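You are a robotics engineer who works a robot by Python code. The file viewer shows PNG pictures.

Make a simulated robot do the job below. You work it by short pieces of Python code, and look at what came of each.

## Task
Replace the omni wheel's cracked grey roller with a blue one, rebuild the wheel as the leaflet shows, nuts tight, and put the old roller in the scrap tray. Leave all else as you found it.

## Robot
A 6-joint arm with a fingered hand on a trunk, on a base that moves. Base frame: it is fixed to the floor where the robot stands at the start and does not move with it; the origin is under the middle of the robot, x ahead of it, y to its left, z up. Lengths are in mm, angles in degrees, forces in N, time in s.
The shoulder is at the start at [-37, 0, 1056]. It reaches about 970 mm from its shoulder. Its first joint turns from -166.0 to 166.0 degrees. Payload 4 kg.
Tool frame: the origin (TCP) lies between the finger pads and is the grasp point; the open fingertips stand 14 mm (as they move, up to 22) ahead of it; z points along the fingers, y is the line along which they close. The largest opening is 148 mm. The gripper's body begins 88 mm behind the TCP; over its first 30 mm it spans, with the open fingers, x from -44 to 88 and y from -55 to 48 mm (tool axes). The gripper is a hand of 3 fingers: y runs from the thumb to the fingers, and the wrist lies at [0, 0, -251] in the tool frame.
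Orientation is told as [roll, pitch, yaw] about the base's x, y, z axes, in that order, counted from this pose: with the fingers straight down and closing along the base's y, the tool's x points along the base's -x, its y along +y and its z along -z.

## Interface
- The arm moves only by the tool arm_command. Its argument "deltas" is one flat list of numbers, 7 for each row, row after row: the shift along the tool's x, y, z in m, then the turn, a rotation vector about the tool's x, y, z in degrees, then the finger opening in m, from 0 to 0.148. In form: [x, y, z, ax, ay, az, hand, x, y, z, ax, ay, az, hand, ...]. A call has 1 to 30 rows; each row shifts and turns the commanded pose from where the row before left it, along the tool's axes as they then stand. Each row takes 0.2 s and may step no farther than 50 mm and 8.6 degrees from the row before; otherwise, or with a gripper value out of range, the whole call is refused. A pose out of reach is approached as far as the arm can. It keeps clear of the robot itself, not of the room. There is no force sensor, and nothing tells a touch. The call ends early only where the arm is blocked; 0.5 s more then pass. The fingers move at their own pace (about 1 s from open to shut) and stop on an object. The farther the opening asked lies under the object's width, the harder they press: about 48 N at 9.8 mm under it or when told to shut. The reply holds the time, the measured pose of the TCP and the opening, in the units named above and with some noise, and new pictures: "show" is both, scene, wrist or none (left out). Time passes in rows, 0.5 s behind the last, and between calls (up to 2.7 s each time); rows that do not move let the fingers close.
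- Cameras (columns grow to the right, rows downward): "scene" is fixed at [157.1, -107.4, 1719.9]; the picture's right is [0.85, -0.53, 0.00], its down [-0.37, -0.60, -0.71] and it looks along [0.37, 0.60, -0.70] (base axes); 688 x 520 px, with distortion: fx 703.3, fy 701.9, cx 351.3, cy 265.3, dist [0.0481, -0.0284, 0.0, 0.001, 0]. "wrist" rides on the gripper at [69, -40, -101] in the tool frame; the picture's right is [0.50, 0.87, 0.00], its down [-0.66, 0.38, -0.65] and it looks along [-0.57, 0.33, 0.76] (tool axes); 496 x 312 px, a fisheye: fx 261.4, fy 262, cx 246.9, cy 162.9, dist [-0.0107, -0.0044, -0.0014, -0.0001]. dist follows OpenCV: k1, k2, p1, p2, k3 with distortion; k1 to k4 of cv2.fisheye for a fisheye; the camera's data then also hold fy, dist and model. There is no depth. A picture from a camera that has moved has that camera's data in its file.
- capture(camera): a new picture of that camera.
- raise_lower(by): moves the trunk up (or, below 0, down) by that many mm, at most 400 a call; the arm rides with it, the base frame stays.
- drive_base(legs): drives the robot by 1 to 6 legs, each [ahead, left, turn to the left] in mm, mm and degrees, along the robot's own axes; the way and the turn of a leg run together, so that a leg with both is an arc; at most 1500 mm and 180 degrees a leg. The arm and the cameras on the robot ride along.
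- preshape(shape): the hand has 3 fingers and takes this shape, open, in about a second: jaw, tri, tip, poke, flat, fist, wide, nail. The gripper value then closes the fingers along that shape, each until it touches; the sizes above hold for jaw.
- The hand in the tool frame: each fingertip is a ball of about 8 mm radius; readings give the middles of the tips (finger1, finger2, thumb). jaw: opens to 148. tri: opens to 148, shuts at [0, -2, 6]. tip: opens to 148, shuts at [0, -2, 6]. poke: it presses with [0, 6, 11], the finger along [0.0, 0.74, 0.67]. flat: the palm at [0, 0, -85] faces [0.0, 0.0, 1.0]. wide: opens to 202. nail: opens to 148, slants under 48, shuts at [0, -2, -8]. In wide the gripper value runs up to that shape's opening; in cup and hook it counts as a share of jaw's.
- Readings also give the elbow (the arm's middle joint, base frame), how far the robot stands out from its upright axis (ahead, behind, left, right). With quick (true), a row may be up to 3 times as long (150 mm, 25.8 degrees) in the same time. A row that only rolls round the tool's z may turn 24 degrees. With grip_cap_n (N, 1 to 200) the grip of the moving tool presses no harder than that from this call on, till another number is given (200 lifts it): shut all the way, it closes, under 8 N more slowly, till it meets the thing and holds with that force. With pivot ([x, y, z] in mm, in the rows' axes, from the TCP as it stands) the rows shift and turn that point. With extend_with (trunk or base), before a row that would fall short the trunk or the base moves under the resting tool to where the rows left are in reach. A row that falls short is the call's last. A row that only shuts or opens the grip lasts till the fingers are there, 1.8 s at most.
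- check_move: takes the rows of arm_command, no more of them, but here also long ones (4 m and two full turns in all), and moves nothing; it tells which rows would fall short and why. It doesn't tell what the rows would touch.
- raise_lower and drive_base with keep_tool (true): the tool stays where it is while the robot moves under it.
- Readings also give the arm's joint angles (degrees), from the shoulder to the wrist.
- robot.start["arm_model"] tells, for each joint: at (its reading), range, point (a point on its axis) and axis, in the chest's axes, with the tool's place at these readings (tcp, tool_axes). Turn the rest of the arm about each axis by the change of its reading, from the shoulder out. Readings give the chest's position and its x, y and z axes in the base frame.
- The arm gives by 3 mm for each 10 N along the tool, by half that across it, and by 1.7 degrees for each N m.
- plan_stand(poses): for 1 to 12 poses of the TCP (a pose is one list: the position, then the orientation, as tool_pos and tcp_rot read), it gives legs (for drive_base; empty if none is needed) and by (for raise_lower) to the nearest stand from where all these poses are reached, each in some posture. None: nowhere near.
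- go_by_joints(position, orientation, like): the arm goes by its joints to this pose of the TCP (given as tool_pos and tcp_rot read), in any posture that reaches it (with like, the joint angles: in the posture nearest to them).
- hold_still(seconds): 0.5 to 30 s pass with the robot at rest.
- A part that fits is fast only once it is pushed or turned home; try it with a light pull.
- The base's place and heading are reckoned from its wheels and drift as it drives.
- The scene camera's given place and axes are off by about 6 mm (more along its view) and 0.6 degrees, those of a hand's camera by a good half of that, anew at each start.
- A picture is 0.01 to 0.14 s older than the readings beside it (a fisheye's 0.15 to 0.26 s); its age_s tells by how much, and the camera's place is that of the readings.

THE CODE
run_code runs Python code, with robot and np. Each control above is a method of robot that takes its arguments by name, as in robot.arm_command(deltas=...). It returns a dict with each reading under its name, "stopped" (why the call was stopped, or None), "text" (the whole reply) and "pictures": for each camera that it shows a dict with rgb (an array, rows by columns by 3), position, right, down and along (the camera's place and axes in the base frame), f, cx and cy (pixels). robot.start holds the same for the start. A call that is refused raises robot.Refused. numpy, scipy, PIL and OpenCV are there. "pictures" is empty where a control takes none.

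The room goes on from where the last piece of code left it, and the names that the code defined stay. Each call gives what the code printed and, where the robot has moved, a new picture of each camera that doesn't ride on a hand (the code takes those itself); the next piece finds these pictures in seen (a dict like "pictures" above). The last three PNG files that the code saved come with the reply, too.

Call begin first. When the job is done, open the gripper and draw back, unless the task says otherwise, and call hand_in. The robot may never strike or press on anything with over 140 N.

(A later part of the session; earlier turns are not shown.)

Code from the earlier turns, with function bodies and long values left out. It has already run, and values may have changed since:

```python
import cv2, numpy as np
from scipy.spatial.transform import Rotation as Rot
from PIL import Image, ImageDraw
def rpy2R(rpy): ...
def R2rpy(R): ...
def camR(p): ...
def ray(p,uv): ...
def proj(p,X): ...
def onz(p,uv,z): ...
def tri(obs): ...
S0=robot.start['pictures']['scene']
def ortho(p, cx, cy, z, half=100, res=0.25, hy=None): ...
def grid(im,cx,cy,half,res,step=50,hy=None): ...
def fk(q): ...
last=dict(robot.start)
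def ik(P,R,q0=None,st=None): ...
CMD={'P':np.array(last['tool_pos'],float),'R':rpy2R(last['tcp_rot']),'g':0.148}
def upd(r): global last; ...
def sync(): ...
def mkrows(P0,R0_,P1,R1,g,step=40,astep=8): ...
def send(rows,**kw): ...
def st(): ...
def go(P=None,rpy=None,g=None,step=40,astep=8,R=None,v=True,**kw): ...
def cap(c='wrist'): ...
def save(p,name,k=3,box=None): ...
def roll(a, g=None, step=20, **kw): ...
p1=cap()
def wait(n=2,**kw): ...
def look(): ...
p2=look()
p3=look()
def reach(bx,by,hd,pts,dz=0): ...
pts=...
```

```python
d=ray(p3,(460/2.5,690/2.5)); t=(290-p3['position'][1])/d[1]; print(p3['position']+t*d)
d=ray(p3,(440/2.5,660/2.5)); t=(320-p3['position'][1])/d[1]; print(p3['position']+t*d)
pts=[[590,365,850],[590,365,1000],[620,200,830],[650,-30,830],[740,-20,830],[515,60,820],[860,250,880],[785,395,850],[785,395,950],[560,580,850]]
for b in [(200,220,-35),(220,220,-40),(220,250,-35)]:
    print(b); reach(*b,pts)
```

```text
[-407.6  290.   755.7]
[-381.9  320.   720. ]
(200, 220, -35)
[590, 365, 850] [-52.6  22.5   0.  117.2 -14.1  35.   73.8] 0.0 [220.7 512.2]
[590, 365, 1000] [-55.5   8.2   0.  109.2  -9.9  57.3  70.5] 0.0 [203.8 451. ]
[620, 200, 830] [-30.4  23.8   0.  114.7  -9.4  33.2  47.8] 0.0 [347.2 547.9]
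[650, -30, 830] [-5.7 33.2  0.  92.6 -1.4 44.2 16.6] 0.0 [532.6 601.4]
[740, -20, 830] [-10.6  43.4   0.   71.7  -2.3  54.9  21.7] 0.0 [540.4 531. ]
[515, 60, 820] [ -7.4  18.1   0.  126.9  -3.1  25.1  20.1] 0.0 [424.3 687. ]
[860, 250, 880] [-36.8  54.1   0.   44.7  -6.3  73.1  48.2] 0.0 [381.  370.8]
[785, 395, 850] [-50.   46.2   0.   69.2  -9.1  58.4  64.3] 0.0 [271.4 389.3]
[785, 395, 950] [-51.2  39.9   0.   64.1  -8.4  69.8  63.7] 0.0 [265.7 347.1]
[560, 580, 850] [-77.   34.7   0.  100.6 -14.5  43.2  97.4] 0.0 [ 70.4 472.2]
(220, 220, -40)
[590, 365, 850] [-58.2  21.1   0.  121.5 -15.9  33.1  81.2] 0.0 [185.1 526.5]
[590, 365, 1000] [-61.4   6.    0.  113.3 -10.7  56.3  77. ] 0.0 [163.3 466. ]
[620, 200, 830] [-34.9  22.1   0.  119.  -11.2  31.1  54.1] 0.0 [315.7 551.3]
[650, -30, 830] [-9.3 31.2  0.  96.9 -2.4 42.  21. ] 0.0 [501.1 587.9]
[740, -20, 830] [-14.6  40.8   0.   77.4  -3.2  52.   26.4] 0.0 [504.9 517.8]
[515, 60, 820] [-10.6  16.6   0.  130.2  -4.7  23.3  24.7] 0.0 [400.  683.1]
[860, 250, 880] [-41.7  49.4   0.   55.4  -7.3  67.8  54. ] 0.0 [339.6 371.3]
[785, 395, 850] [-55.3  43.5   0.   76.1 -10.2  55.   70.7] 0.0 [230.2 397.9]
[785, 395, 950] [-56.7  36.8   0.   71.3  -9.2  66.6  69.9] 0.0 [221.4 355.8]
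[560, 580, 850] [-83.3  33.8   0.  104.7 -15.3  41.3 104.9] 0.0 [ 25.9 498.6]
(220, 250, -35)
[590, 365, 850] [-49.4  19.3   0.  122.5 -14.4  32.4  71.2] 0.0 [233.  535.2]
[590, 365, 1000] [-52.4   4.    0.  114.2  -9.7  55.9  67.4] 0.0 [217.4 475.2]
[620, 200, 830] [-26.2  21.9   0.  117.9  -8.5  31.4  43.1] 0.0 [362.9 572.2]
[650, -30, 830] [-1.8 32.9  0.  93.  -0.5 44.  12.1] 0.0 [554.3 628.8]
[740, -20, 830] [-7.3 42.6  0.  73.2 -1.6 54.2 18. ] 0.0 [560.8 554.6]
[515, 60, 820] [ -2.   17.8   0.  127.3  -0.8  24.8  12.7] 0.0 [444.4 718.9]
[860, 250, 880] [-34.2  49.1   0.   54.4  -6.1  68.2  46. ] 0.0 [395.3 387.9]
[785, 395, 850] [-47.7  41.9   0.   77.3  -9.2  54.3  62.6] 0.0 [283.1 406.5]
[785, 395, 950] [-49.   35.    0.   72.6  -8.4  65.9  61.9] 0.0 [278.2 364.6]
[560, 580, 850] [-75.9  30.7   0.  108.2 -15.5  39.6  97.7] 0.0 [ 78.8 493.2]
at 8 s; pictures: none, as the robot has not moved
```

```python
roll(150); go([380,-60,1050]);
r=upd(robot.drive_base(legs=[[180,195,0],[0,0,-35]])); print(r['text']); sync()
S1=r['pictures']['scene']; print({a:b for a,b in S1.items() if a!='rgb'})
w=look(); save(w,'a.png',2.5)
```

```text
t 10.8 pos [379.3, -59.3, 1051.3] rot [0.0, 0.1, -59.9] w 147.9 err [-0.7  0.7  1.3] q [9.2, -1.5, 0.0, 107.7, 1.9, 63.8, -40.0]
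time: 14.9
tool_pos: [457.7, -63.1, 1051.0]
tcp_rot: [-0.1, -0.2, -94.1]
grip_width: 147.9
shape: jaw
fingertips: [[71.2, 41.2, 5.9], [-70.8, 40.7, 6.5], [0.1, -82.3, 6.3]]
joint angles: [9.0, -1.5, 0.0, 107.7, 1.6, 63.8, -39.7]
elbow: [219.5, 159.7, 1422.0]
trunk travel left (down, up): [-208.0, 109.0]
robot x, y, heading: [178.5, 196.4, -34.0]
stands out: [461.0, 307.0, 338.0, 260.0]
chest position: [123.4, 234.7, 1061.1]
chest axes: [[0.8142, -0.5533, -0.1759], [0.562, 0.8271, 0.0001], [0.1454, -0.099, 0.9844]]
{'position': array([ 157.1, -107.4, 1719.9]), 'right': array([ 0.9, -0.5,  0. ]), 'down': array([-0.4, -0.6, -0.7]), 'along': array([ 0.4,  0.6, -0.7]), 'f': 703.3, 'cx': 351.3, 'cy': 265.3, 'fy': 701.9, 'dist': array([ 0., -0.,  0.,  0.,  0.]), 'model': 'radial', 'age_s': 0.053}
at 15 s; pictures: scene, a.png
```

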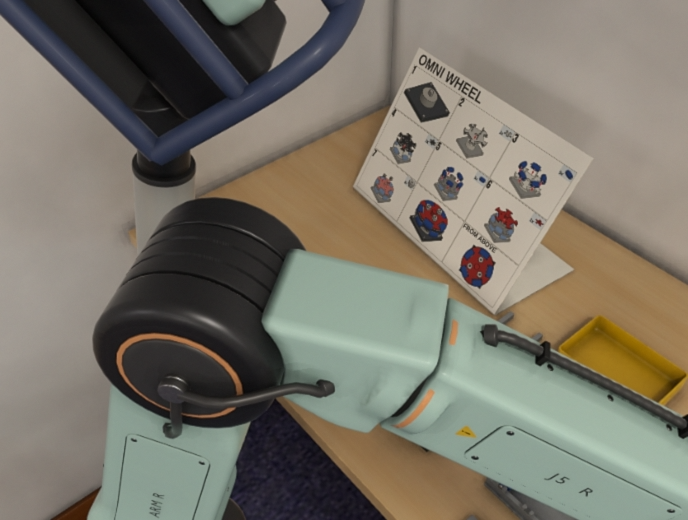

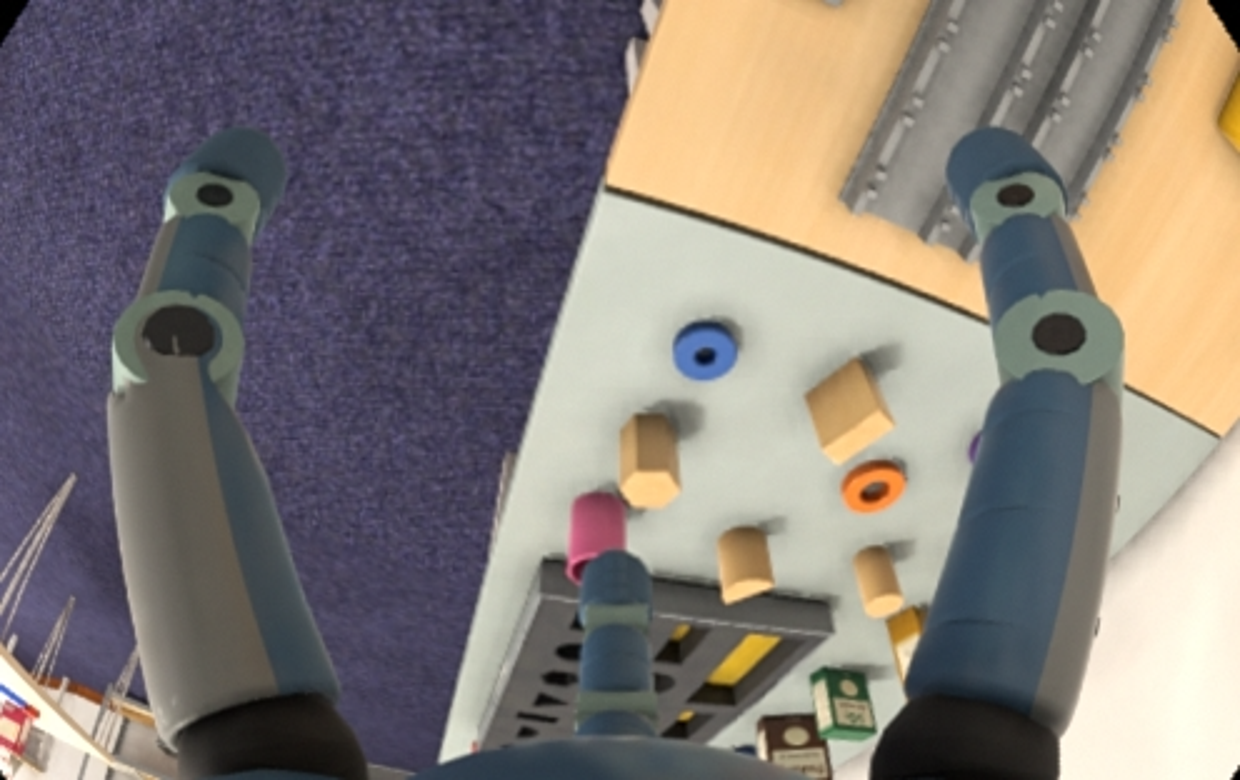

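```python
def savew(p,name,k=3,box=None):
    I=Image.fromarray(p['rgb'])
    if box: I=I.crop(box)
    I.rotate(180).resize((int(I.width*k),int(I.height*k)),Image.BICUBIC).save(name)
print(ik([640,560,1030],rpy2R([0,0,-25])))
go([540,200,1060],[0,0,-60]); go([640,560,1030],[0,0,-25])
w=look(); savew(w,'a.png',3); L1=w
```

```text
(array([-72.9,  33.6,   0. ,  67.9, -10. ,  75.7, -24.1]), np.float64(8.064422791636171e-12))
t 17.2 pos [539.1, 198.0, 1059.1] rot [-0.3, -0.1, -60.0] w 147.9 err [-0.9 -2.  -0.9] q [-35.6, -4.1, 0.0, 111.5, -6.8, 64.9, -26.2]
t 19.7 pos [637.7, 559.8, 1033.0] rot [-0.3, 0.1, -25.1] w 147.9 err [-2.3 -0.2  3. ] q [-73.0, 33.7, 0.0, 67.4, -10.0, 76.5, -23.8]
at 20 s; pictures: scene, a.png
```

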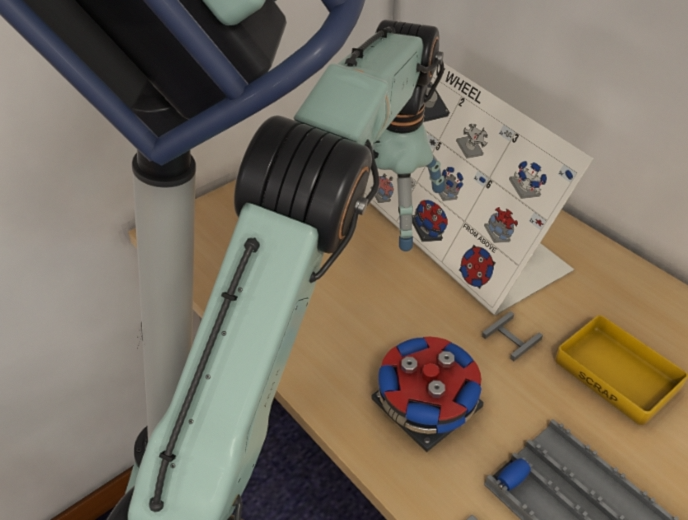

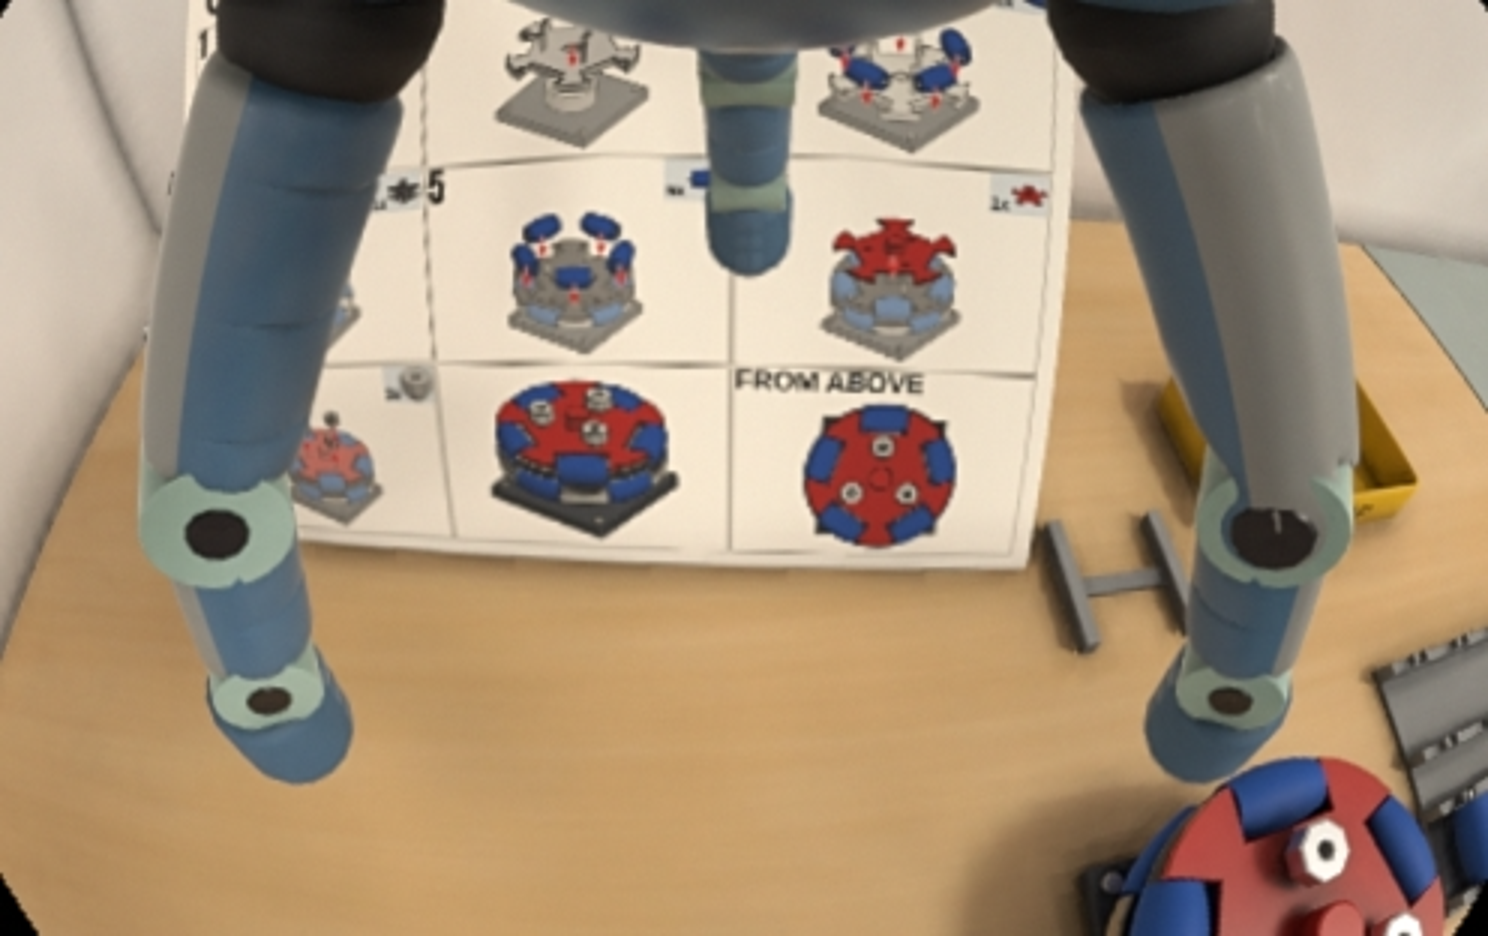

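```python
def wr(u,v,k=3,box=(0,0,496,312)):
    # pixel in a rotated, enlarged view -> raw pixel
    return (box[2]-u/k-0.5, box[3]-v/k-0.5)
def sr(u,v,k,box): return (box[0]+u/k-0.5, box[1]+v/k-0.5)
B=(340,30)
pp=[]
for a,b in [((1027,570),(620,1138)),((880,480),(547,945)),((730,367),(497,765)),((1028,196),(797,770)),((900,45),(771,568)),((573,58),(541,428)),((594,430),(379,751))]:
    X,e=tri([(L1,wr(*a)),(S0,sr(*b,4,B))]); pp.append(X); print(X,e)
pp=np.array(pp); LC=pp.mean(0); n=np.linalg.svd(pp-LC)[2][2]; n*=-np.sign(n[0]); LN=n; print(LC,np.round(n,3).tolist())
def onplane(p,uv,C,N):
    d=ray(p,uv); return p['position']+d*((C-p['position'])@N/(d@N))
for nm,b in dict(tl=(318,72),tr=(1012,515),bl=(53,630),s1=(350,290),s2=(535,440),s3=(750,600),s4=(255,470),s5=(435,615),s6=(650,780),s7=(170,630)).items():
    print(nm,onplane(S0,sr(*b,4,B),LC,LN))
```

```text
[765.7 432.8 825.5] [array([-0.5,  5.3]), array([-3.5,  3.1])]
[785.6 511.4 862.6] [array([-0.1,  5.4]), array([-2.8,  3.2])]
[811.  582.3 900.9] [array([0.8, 4.8]), array([-1.7,  3.2])]
[855.6 457.5 971.3] [array([1.1, 3.8]), array([-1. ,  3.1])]
[ 885.4  517.5 1022.1] [array([1.5, 2.9]), array([-0.2,  2.6])]
[ 883.5  658.4 1010.8] [array([1.2, 1.3]), array([0.3, 1.3])]
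[794.4 643.3 872.3] [array([0.4, 4.5]), array([-1.9,  2.9])]
[825.9 543.3 923.6] [-0.848, 0.007, 0.53]
tl [ 920.1  885.  1069.9]
tr [ 924.8  444.5 1083.3]
bl [760.3 864.8 814.3]
s1 [ 881.8  798.3 1009.7]
s2 [ 879.9  658.5 1008.6]
s3 [ 880.3  520.9 1011. ]
s4 [831.3 795.5 928.9]
s5 [832.8 656.  933.2]
s6 [835.7 513.5 939.7]
s7 [783.7 793.1 852.8]
at 20 s; pictures: none, as the robot has not moved
```

```python
CP=np.array([69,-40,-101.]); 
Rt=rpy2R(last['tcp_rot']); CRt=Rt.T@camR(L1); print(CRt.round(3).tolist(), Rt.T@(L1['position']-np.array(last['tool_pos'])))
def campose(target,az,el,dist):
    # camera looks at target along azimuth az, el degrees below the horizon
    a=np.array([np.cos(np.radians(el))*np.cos(np.radians(az)),np.cos(np.radians(el))*np.sin(np.radians(az)),-np.sin(np.radians(el))])
    rgt=np.array([-np.sin(np.radians(az)),np.cos(np.radians(az)),0]); dn=np.cross(a,rgt)
    Rc=np.array([rgt,dn,a]).T; R=Rc@CRt.T; c=np.array(target)-a*dist
    return c-R@CP,R
def tips(P,R): return P+np.array([[71,41,6],[-71,41,6],[0,-82,6],[-44,48,-88]])@R.T
views=[]
for tg,az in [((885,660,1020),10),((885,520,1020),5),((835,790,935),35)]:
    P,R=campose(tg,az,25,250); q,e=ik(P,R); print(P,R2rpy(R),q,e,(tips(P,R)-LC)@LN); views.append((P,R,e))
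```

```text
[[0.5, -0.655, -0.567], [0.866, 0.379, 0.327], [0.0, -0.654, 0.756]] [  68.7  -38.9 -100. ]
[ 774.2  640.6 1066.1] [ 12.7 -20.7 -22.3] [-75.6  48.8   0.   38.5 -22.8  69.6 -26.5] 1.0339775223972255e-12 [148.3  70.5 126.4 161.8]
[ 772.9  510.4 1066.1] [ 12.7 -20.7 -27.3] [-66.7  31.4   0.   67.6 -23.4  56.6 -25.1] 7.796073086414717e-13 [143.7  69.8 132.1 160.3]
[742.8 725.6 981.1] [ 12.7 -20.7   2.7] [-77.9  54.1   0.   43.4 -15.   56.8 -48. ] 9.236056313232376e-13 [149.6  63.7  79.6 153.6]
at 20 s; pictures: none, as the robot has not moved
```

```python
LV=[]
for i,(tg,az) in enumerate([((885,520,1020),5),((885,660,1020),10),((835,790,935),35)]):
    P,R=campose(tg,az,25,225)
    go(P,R=R); w=look(); LV.append(w); savew(w,'abc'[i]+'.png',4,(90,20,410,290))
```

```text
t 21.7 pos [795.8, 512.4, 1058.8] rot [12.6, -20.6, -27.1] w 147.9 err [0.3 0.1 3.2] q [-65.6, 35.4, 0.0, 61.4, -22.2, 58.2, -27.6]
t 23.4 pos [796.1, 645.2, 1059.5] rot [12.6, -20.4, -22.1] w 147.9 err [-0.4  0.6  3.9] q [-74.5, 59.2, 0.0, 18.8, -21.1, 78.1, -31.5]
t 25.2 pos [761.5, 737.4, 973.7] rot [12.4, -20.8, 2.7] w 147.9 err [ 0.2 -1.2  3.1] q [-77.6, 62.4, 0.0, 28.1, -14.1, 63.6, -50.3]
at 26 s; pictures: scene, a.png, b.png, c.png
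```

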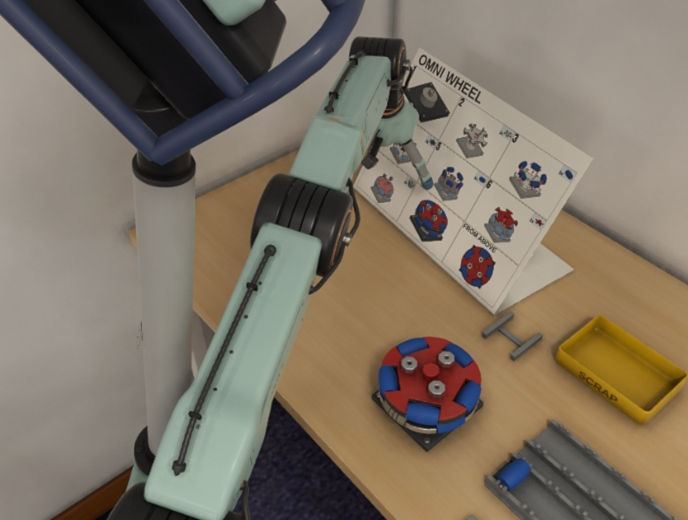

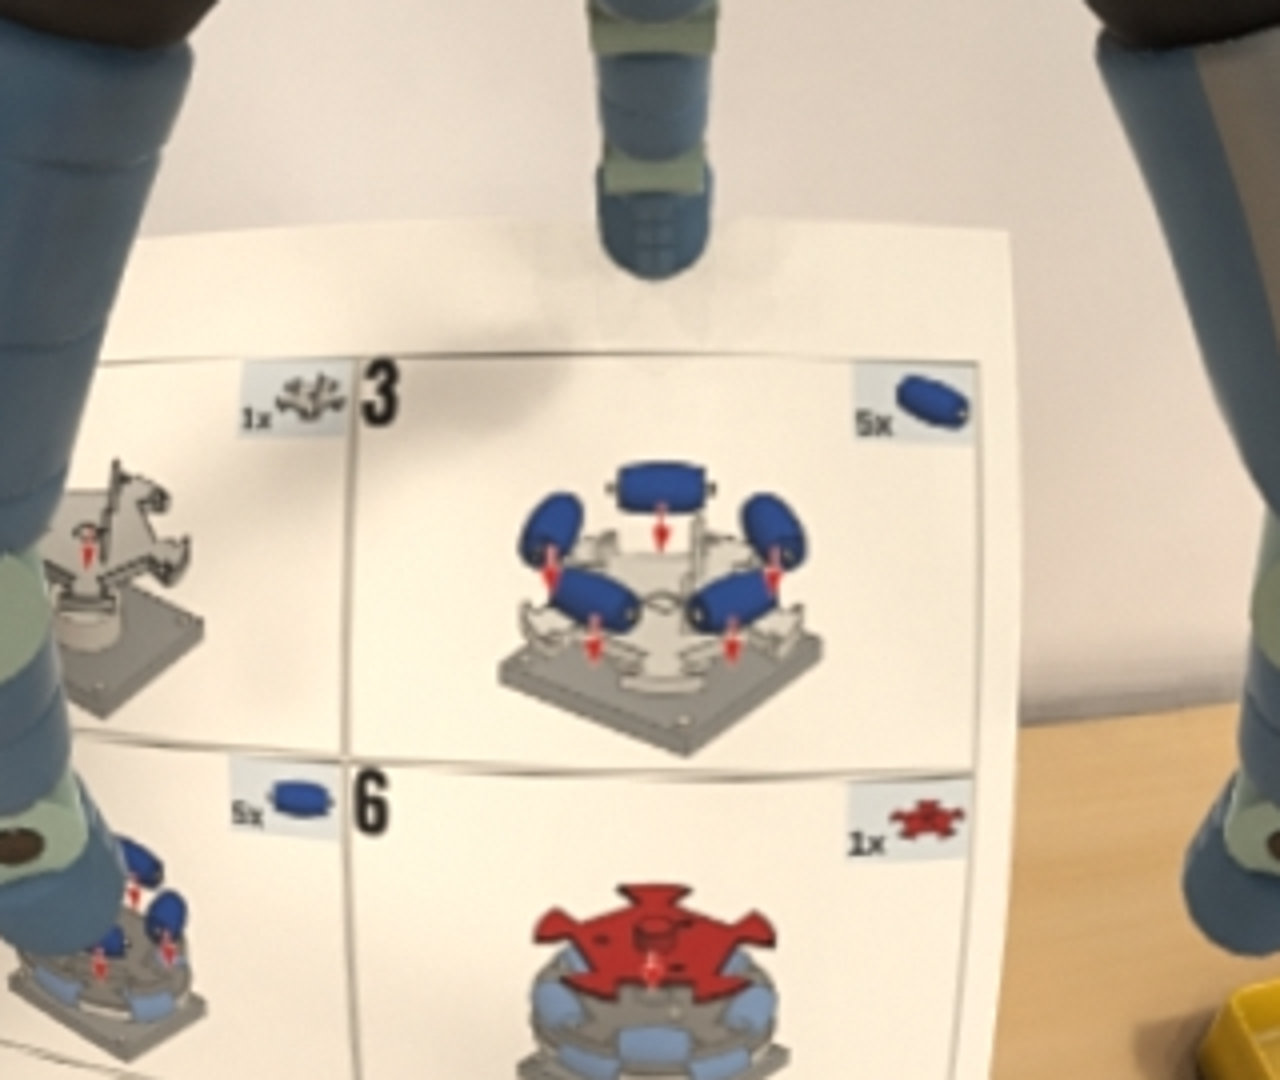

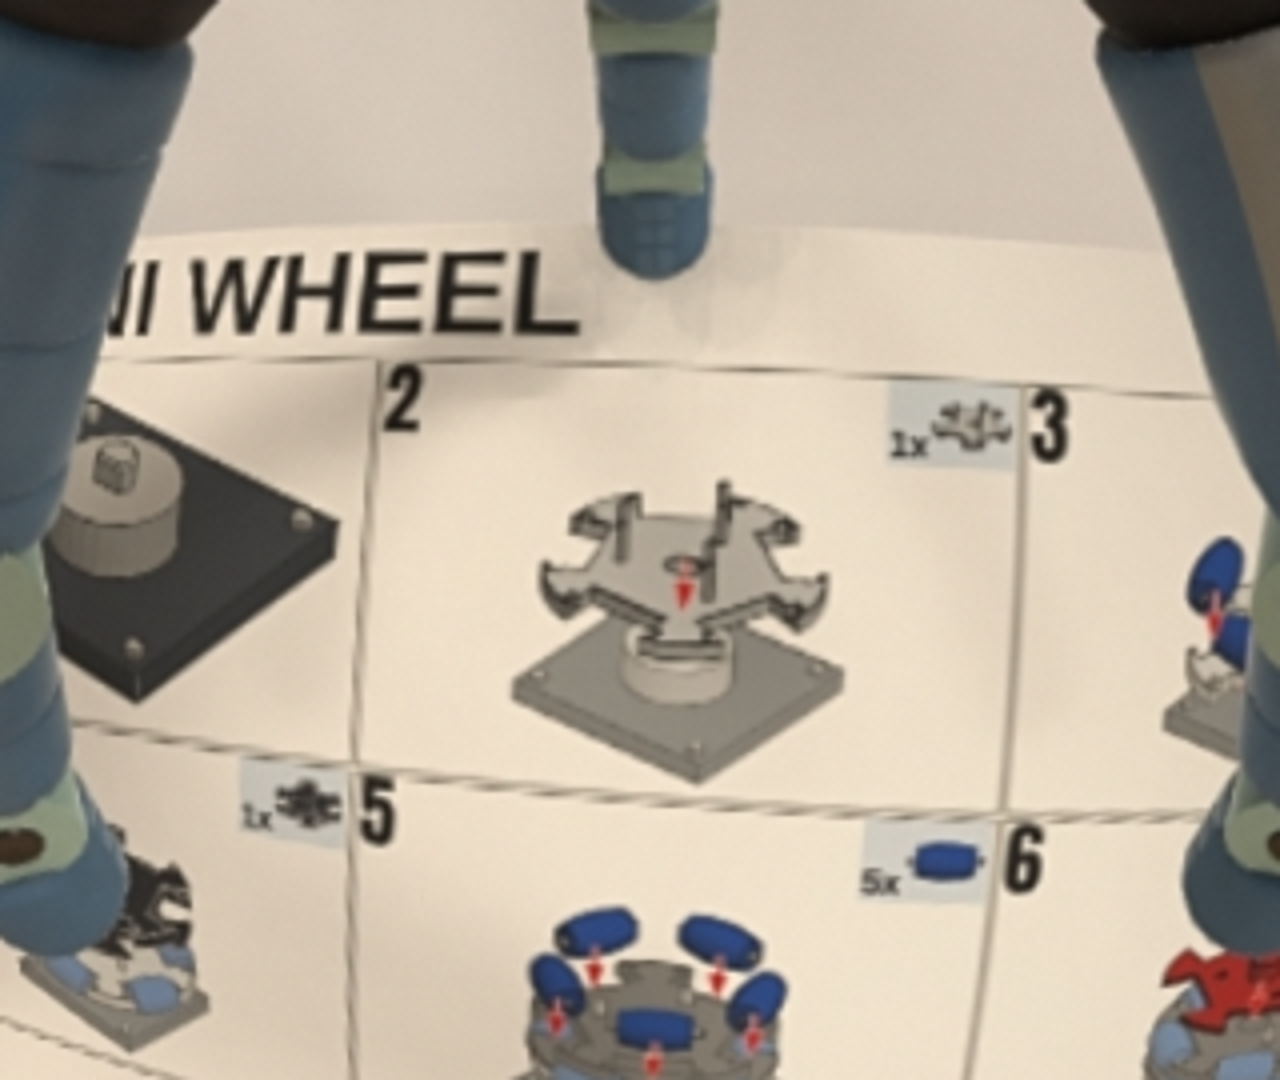

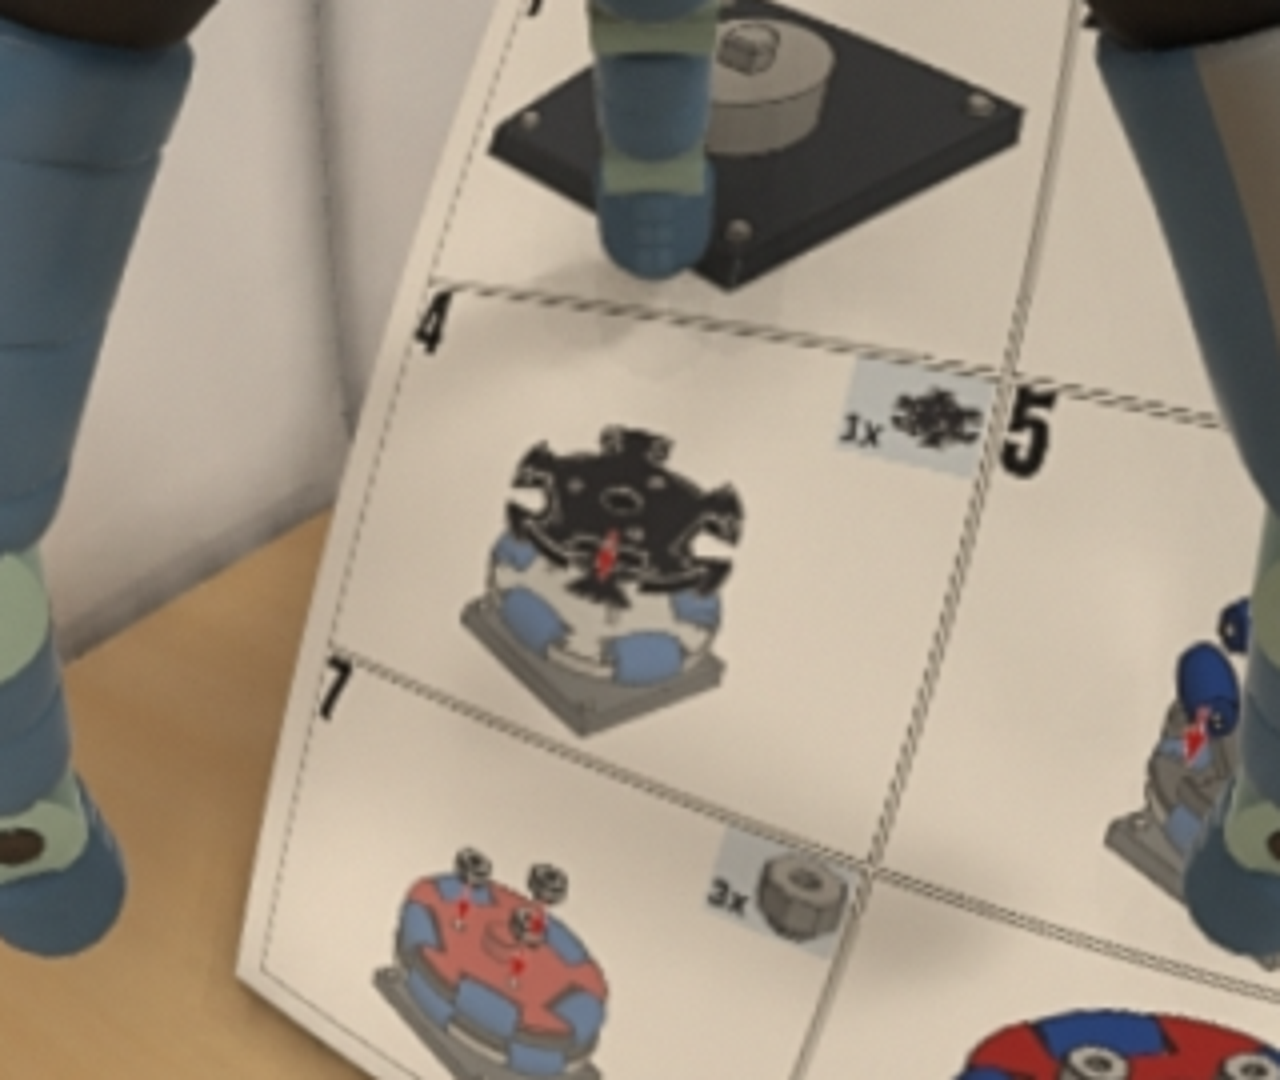

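```python
go([660,620,1020],[0,0,-10]); go([585,360,1000],[0,0,-10])
print(last['text'])
def snap(n=3):
    wait(2)
    ps=[];Ps=[];Rs=[]
    for i in range(n):
        r=robot.capture(camera='wrist'); p=r['pictures']['wrist']; ps.append(p)
        if 'tool_pos' in r: Ps.append(r['tool_pos']); Rs.append(rpy2R(r['tcp_rot']))
    return ps,Ps,Rs,r
ps,Ps,Rs,r=snap(5); print(Ps,[p['position'] for p in ps]); print(r['text'])
print([np.abs(p['rgb'].astype(int)-ps[0]['rgb']).mean() for p in ps])
savew(ps[-1],'a.png')
```

```text
t 27.1 pos [660.6, 618.0, 1020.9] rot [0.1, 0.2, -10.0] w 147.9 err [ 0.6 -2.   0.9] q [-75.5, 45.0, 0.0, 49.7, -9.7, 82.8, -37.6]
t 28.9 pos [582.1, 359.2, 999.9] rot [0.2, 0.3, -10.0] w 147.9 err [-2.9 -0.8 -0.1] q [-56.0, 10.8, 0.0, 105.5, -9.5, 58.5, -53.7]
time: 28.9
tool_pos: [582.1, 359.2, 999.9]
tcp_rot: [0.2, 0.3, -10.0]
grip_width: 147.9
shape: jaw
fingertips: [[71.2, 41.2, 5.9], [-70.8, 40.7, 6.5], [0.1, -82.3, 6.3]]
joint angles: [-56.0, 10.8, 0.0, 105.5, -9.5, 58.5, -53.7]
elbow: [299.4, 223.9, 1399.0]
joints allow a turn about the tool's z of: [220.0, -120.0]
trunk travel left (down, up): [-208.0, 109.0]
robot x, y, heading: [178.5, 196.3, -34.0]
stands out: [304.0, 307.0, 439.0, 260.0]
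chest position: [123.5, 234.9, 1061.1]
chest axes: [[0.8141, -0.5534, -0.176], [0.5622, 0.827, -0.0001], [0.1456, -0.0988, 0.9844]]
[] [array([ 507.4,  332.1, 1101.6]), array([ 507.4,  332.1, 1101.6]), array([ 507.4,  332.1, 1101.6]), array([ 507.4,  332.1, 1101.6]), array([ 507.4,  332.1, 1101.6])]
taken
[np.float64(0.0), np.float64(7.228925420457679), np.float64(4.549726874827681), np.float64(6.145663168596636), np.float64(3.942469241108354)]
at 29 s; pictures: scene, a.png
```

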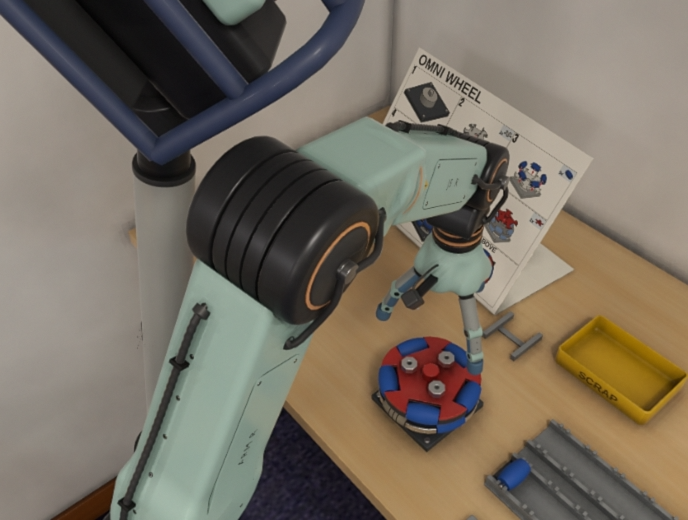

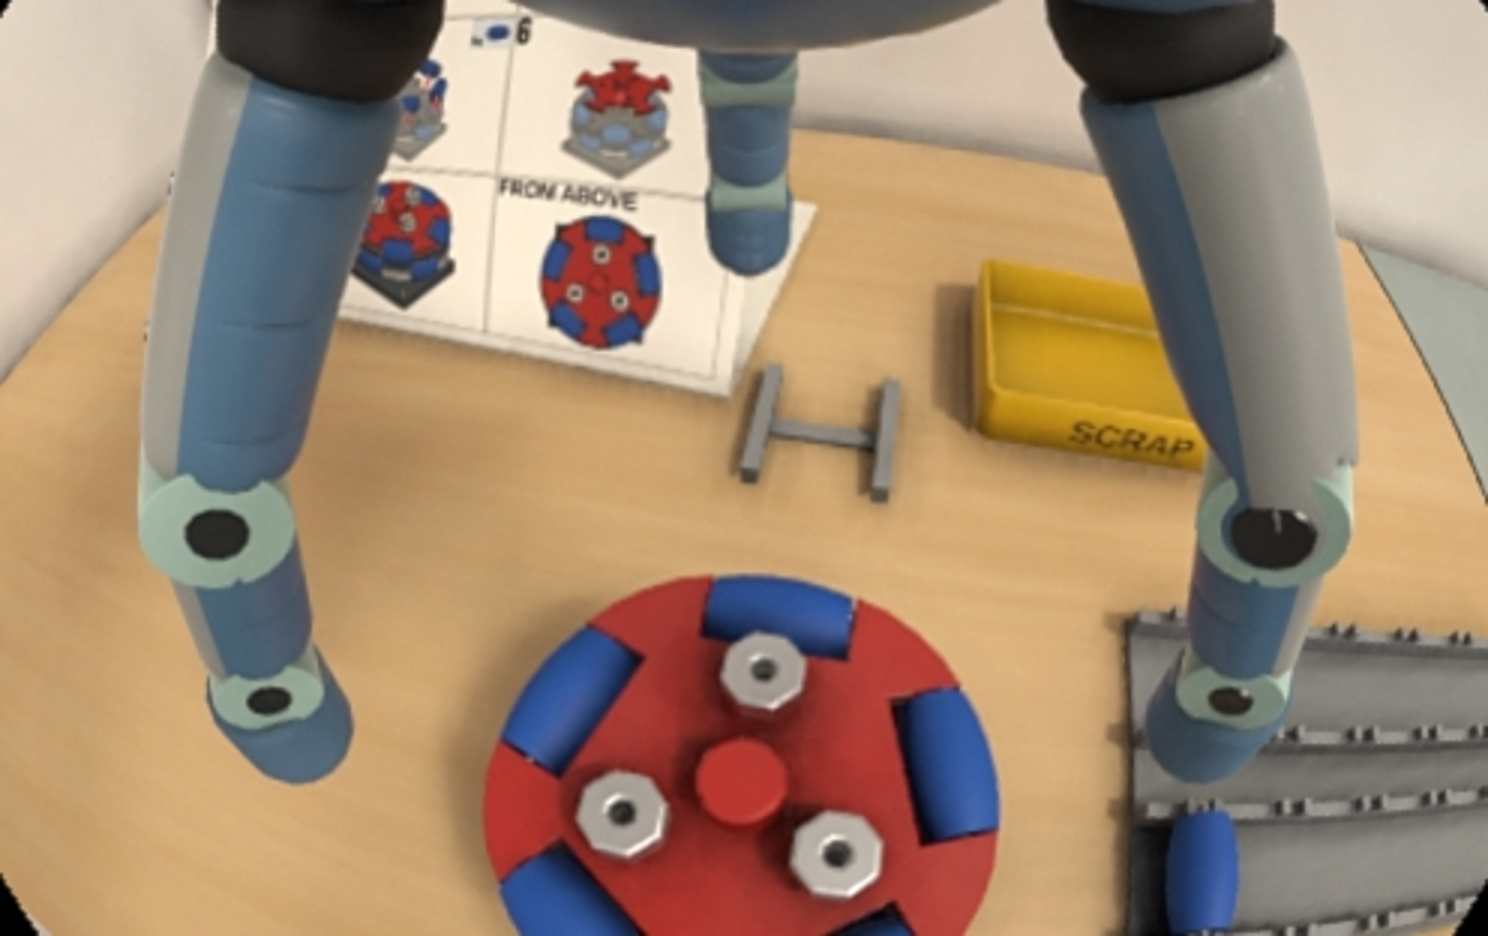

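```python
for i in range(6):
    wait(1); p=cap(); R=rpy2R(last['tcp_rot'])
    print(last['tool_pos'],last['tcp_rot'],p['position'],p['along'].tolist(),R.T@(p['position']-last['tool_pos']))
print(CMD['P'],R2rpy(CMD['R']))
```

```text
[582.6, 359.4, 999.9] [0.0, 0.3, -10.0] [ 507.4  332.1 1101.6] [0.6114, 0.2236, -0.7591] [  69.8  -39.9 -101.3]
[582.6, 359.4, 999.8] [0.0, 0.3, -10.0] [ 507.4  332.1 1101.6] [0.6114, 0.2236, -0.7591] [  69.8  -39.9 -101.4]
[582.6, 359.4, 999.8] [0.0, 0.3, -10.0] [ 507.4  332.1 1101.6] [0.6114, 0.2236, -0.7591] [  69.8  -39.9 -101.4]
[582.6, 359.4, 999.9] [0.0, 0.3, -10.0] [ 507.4  332.1 1101.6] [0.6114, 0.2236, -0.7591] [  69.8  -39.9 -101.3]
[582.6, 359.4, 999.9] [0.0, 0.3, -10.0] [ 507.4  332.1 1101.6] [0.6114, 0.2236, -0.7591] [  69.8  -39.9 -101.3]
[582.6, 359.4, 999.9] [0.0, 0.3, -10.0] [ 507.4  332.1 1101.6] [0.6114, 0.2236, -0.7591] [  69.8  -39.9 -101.3]
[ 585.  360. 1000.] [  0.   0. -10.]
at 31 s; pictures: scene
```

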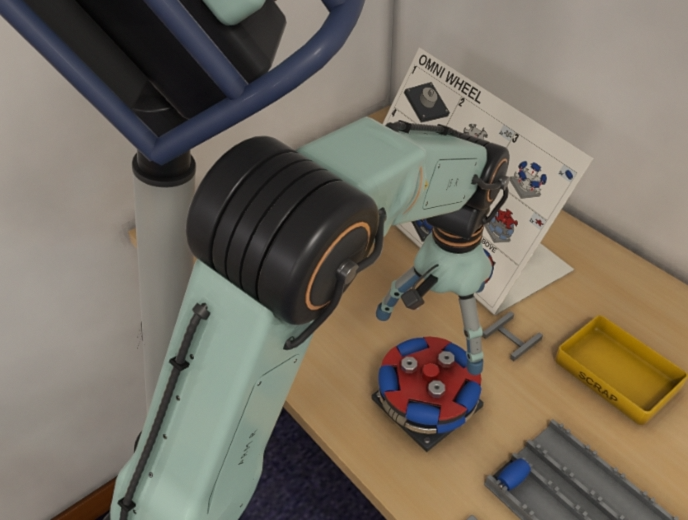

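```python
def snap(n=4,w=2):
    if w: wait(w)
    ps=[cap() for i in range(n)]
    p=dict(ps[-1]); p['rgb']=np.mean([q['rgb'] for q in ps],0).round().astype(np.uint8)
    p['tP']=np.array(last['tool_pos']); p['tR']=rpy2R(last['tcp_rot']); p['cP']=CMD['P'].copy(); p['cR']=CMD['R'].copy(); p['q']=np.array(last['joint angles']); p['w']=last['grip_width']
    return p
def info(p):
    print('pos',p['tP'],R2rpy(p['tR']),'err',p['tP']-p['cP'],'camoff',p['tR'].T@(p['position']-p['tP']),'camrot',np.degrees(Rot.from_matrix(p['tR'].T@camR(p)@CRt.T).as_rotvec()).round(2).tolist())
def yawnow(): return R2rpy(CMD['R'])[2]
CAL=[]
go([585,360,945],[0,0,-10],v=False)
roll(100); 
for i in range(7):
    p=snap(); CAL.append(p); info(p)
    if i<6: roll(-50)
def mosaic(ps,name,k=1.5,cols=2,rot=True,box=None):
    ims=[Image.fromarray(p['rgb']) for p in ps]
    if box: ims=[I.crop(box) for I in ims]
    if rot: ims=[I.rotate(180) for I in ims]
    ims=[I.resize((int(I.width*k),int(I.height*k)),Image.BICUBIC) for I in ims]
    w,h=ims[0].size; M=Image.new('RGB',(w*cols,h*((len(ims)+cols-1)//cols)))
    for i,I in enumerate(ims): M.paste(I,((i%cols)*w,(i//cols)*h))
    M.save(name)
mosaic(CAL[:4],'a.png'); mosaic(CAL[4:],'b.png'); print(last['text'])
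```

```text
pos [584.8 359.5 946.2] [ 0.2  0.  89.9] err [-0.2 -0.5  1.2] camoff [  67.2  -39.8 -100.8] camrot [0.0, -0.08, 0.04]
pos [584.8 359.4 946.3] [ 0.2 -0.1 39.8] err [-0.2 -0.6  1.3] camoff [ 69.4 -39.4 -99.9] camrot [0.1, 0.04, 0.06]
pos [586.7 359.4 945.8] [ 0.4  0.2 -9.9] err [ 1.7 -0.6  0.8] camoff [  71.4  -38.8 -100.7] camrot [0.08, 0.11, -0.03]
pos [585.4 360.4 945.9] [ -0.1   0.1 -59.9] err [0.4 0.4 0.9] camoff [ 68.7 -40.9 -99.1] camrot [-0.04, 0.07, 0.07]
pos [584.8 359.5 945. ] [  -0.1   -0.  -110. ] err [-0.2 -0.5 -0. ] camoff [  69.3  -40.6 -101. ] camrot [0.01, 0.04, -0.07]
pos [584.9 359.6 945.1] [  -0.2   -0.1 -159.8] err [-0.1 -0.4  0.1] camoff [  69.2  -40.8 -101.3] camrot [-0.03, 0.0, 0.15]
pos [585.  361.  946.9] [ -0.2  -0.2 150. ] err [0.  1.  1.9] camoff [ 69.1 -38.9 -99.7] camrot [0.05, 0.1, -0.01]
time: 43.1
tool_pos: [585.0, 361.0, 946.9]
tcp_rot: [-0.2, -0.2, 150.0]
grip_width: 147.9
shape: jaw
fingertips: [[71.2, 41.2, 5.9], [-70.8, 40.7, 6.5], [0.1, -82.3, 6.3]]
joint angles: [-55.0, 15.3, 0.0, 108.9, -10.5, 50.3, 147.1]
elbow: [324.7, 233.0, 1387.9]
joints allow a turn about the tool's z of: [20.0, -320.0]
trunk travel left (down, up): [-208.0, 109.0]
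robot x, y, heading: [178.5, 196.4, -34.0]
stands out: [338.0, 307.0, 455.0, 260.0]
chest position: [123.5, 234.9, 1061.1]
chest axes: [[0.8141, -0.5534, -0.1759], [0.5622, 0.827, 0.0], [0.1455, -0.0989, 0.9844]]
at 43 s; pictures: scene, a.png, b.png
```

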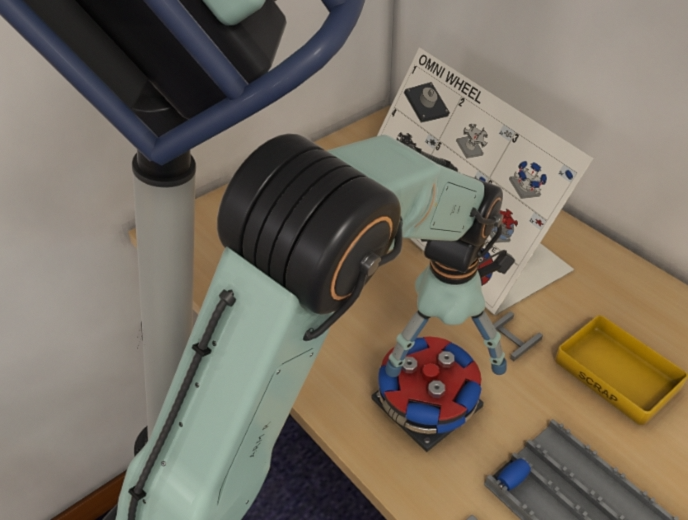

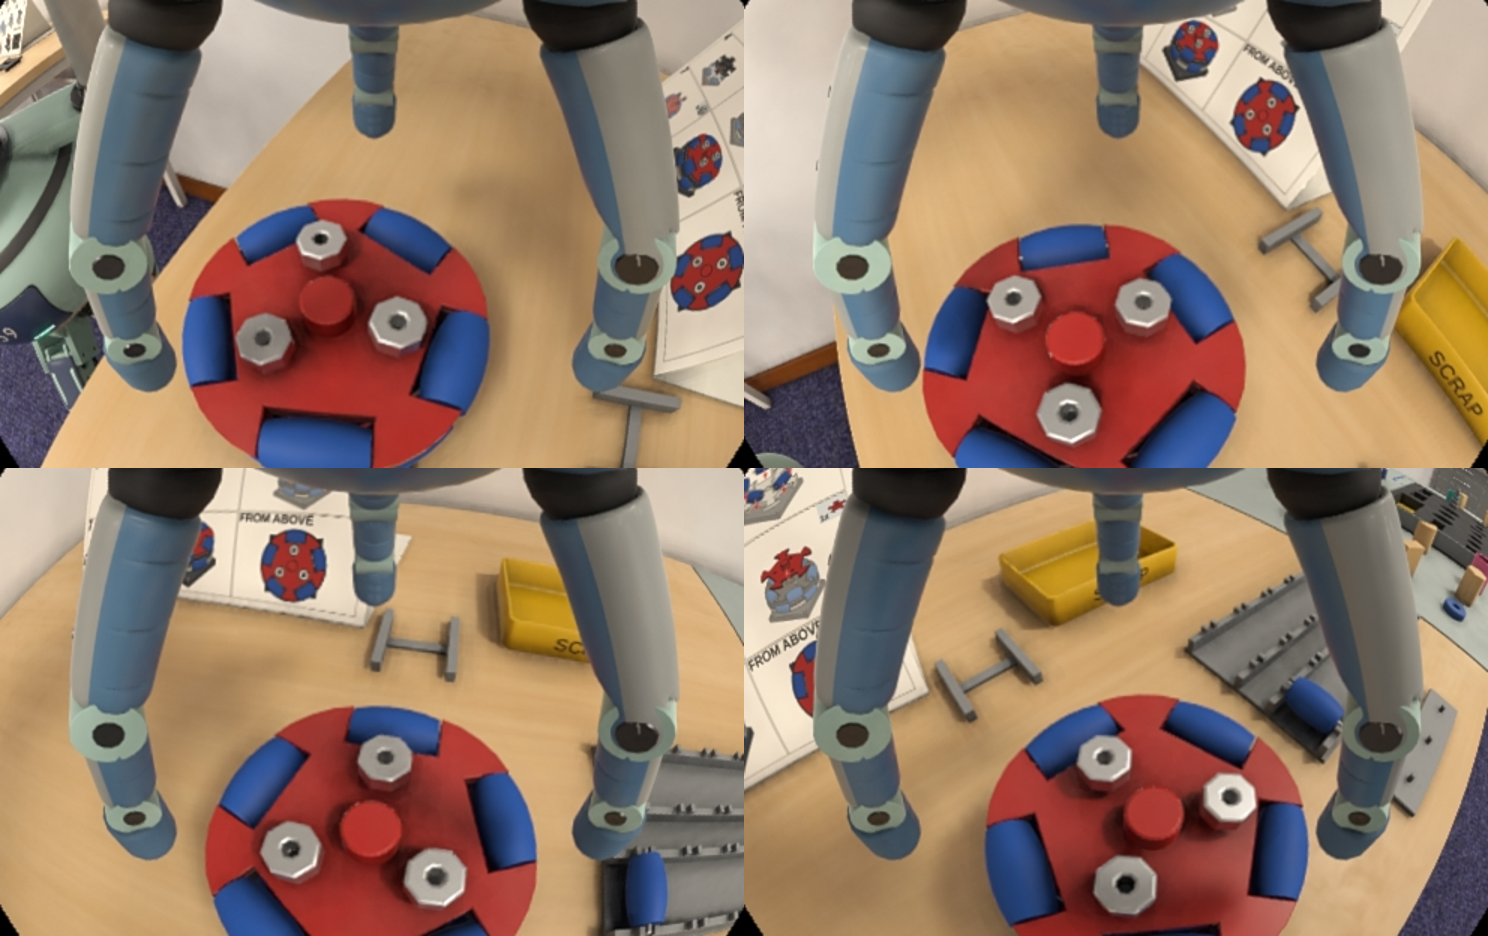

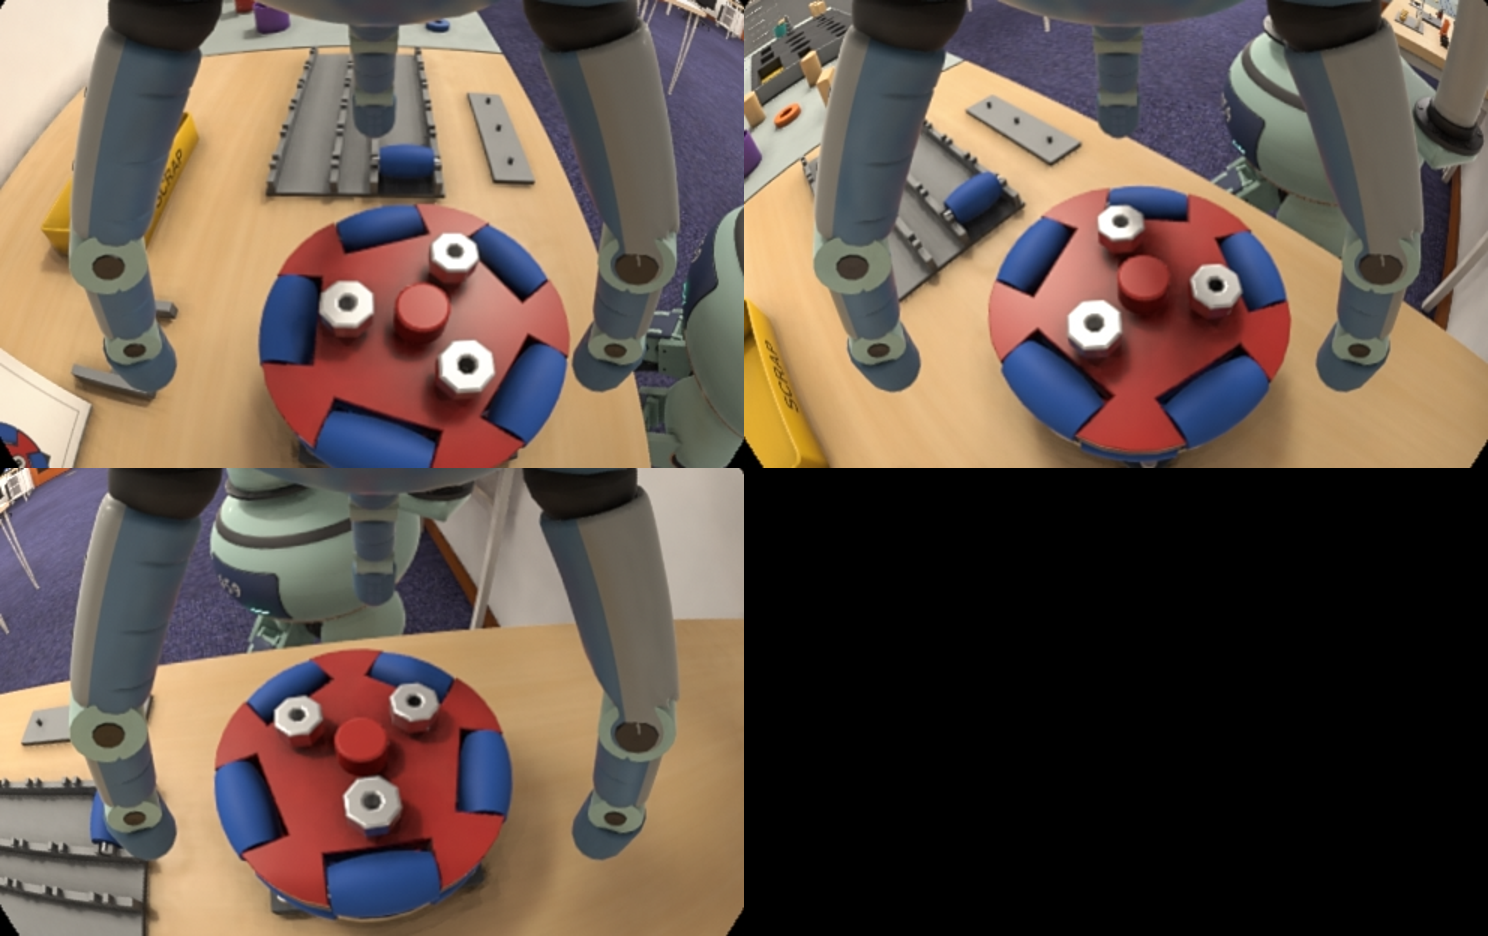

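```python
def toolfromcam(p):
    R=camR(p)@CRt.T; return p['position']-R@CP,R
rel=Rot.from_matrix([p['tR'].T@camR(p) for p in CAL]).mean(); CRt=rel.as_matrix(); print(CRt.round(4).tolist())
np.set_printoptions(precision=2)
for p in CAL:
    P,R=toolfromcam(p); print(P,R2rpy(R))
# nut holes by hand (mosaic pixel), order: far nut A, left nut B, right nut C
mk=[[(398,322),(321,239),(263,338)],[(1143-744,302),(1014-744,298),(1069-744,411)],[(385,758-468),(291,848-468),(436,876-468)],[(1104-744,757-468),(1125-744,884-468),(1231-744,796-468)],
[(347,302),(466,365),(454,250)],[(1094-744,323),(1216-744,285),(1121-744,221)],[(372,800-468),(413,701-468),(297,715-468)]]
obs=[[wr(u,v,1.5) for u,v in m] for m in mk]
for j in range(3): print(tri([(p,o[j]) for p,o in zip(CAL,obs)]))
```

```text
[[0.4996, -0.6555, -0.5662], [0.8662, 0.3785, 0.3262], [0.0004, -0.6535, 0.7569]]
[584.55 361.5  946.2 ] [ 0.22 -0.12 89.89]
[584.24 359.47 945.11] [ 0.13 -0.1  39.77]
[584.36 361.   945.42] [ 0.34  0.27 -9.84]
[584.82 359.78 944.02] [ -0.03   0.13 -59.94]
[584.49 359.95 945.04] [  -0.08   -0.   -109.9 ]
[584.61 360.4  945.46] [  -0.15   -0.14 -159.92]
[584.64 359.97 945.51] [ -0.23  -0.14 150.04]
(array([595.84, 359.77, 898.07]), [array([ 2.7, -1.9]), array([1.1, 1.4]), array([0.2, 1.3]), array([0.1, 0.7]), array([ 0.5, -1.2]), array([-0.2,  0.1]), array([ 0.5, -0.4])])
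(array([542.85, 380.47, 898.18]), [array([ 2.2, -1.8]), array([1. , 1.3]), array([0.4, 1.1]), array([0.3, 0.7]), array([ 0.1, -0.8]), array([ 0.5, -0. ]), array([-0.5, -0.1])])
(array([551.48, 324.  , 898.52]), [array([ 2.4, -1.7]), array([1.2, 0.9]), array([0.6, 1.1]), array([0.8, 0.7]), array([ 0.1, -1.1]), array([ 0.6, -0.1]), array([-0.1,  0.6])])
at 43 s; pictures: none, as the robot has not moved
```

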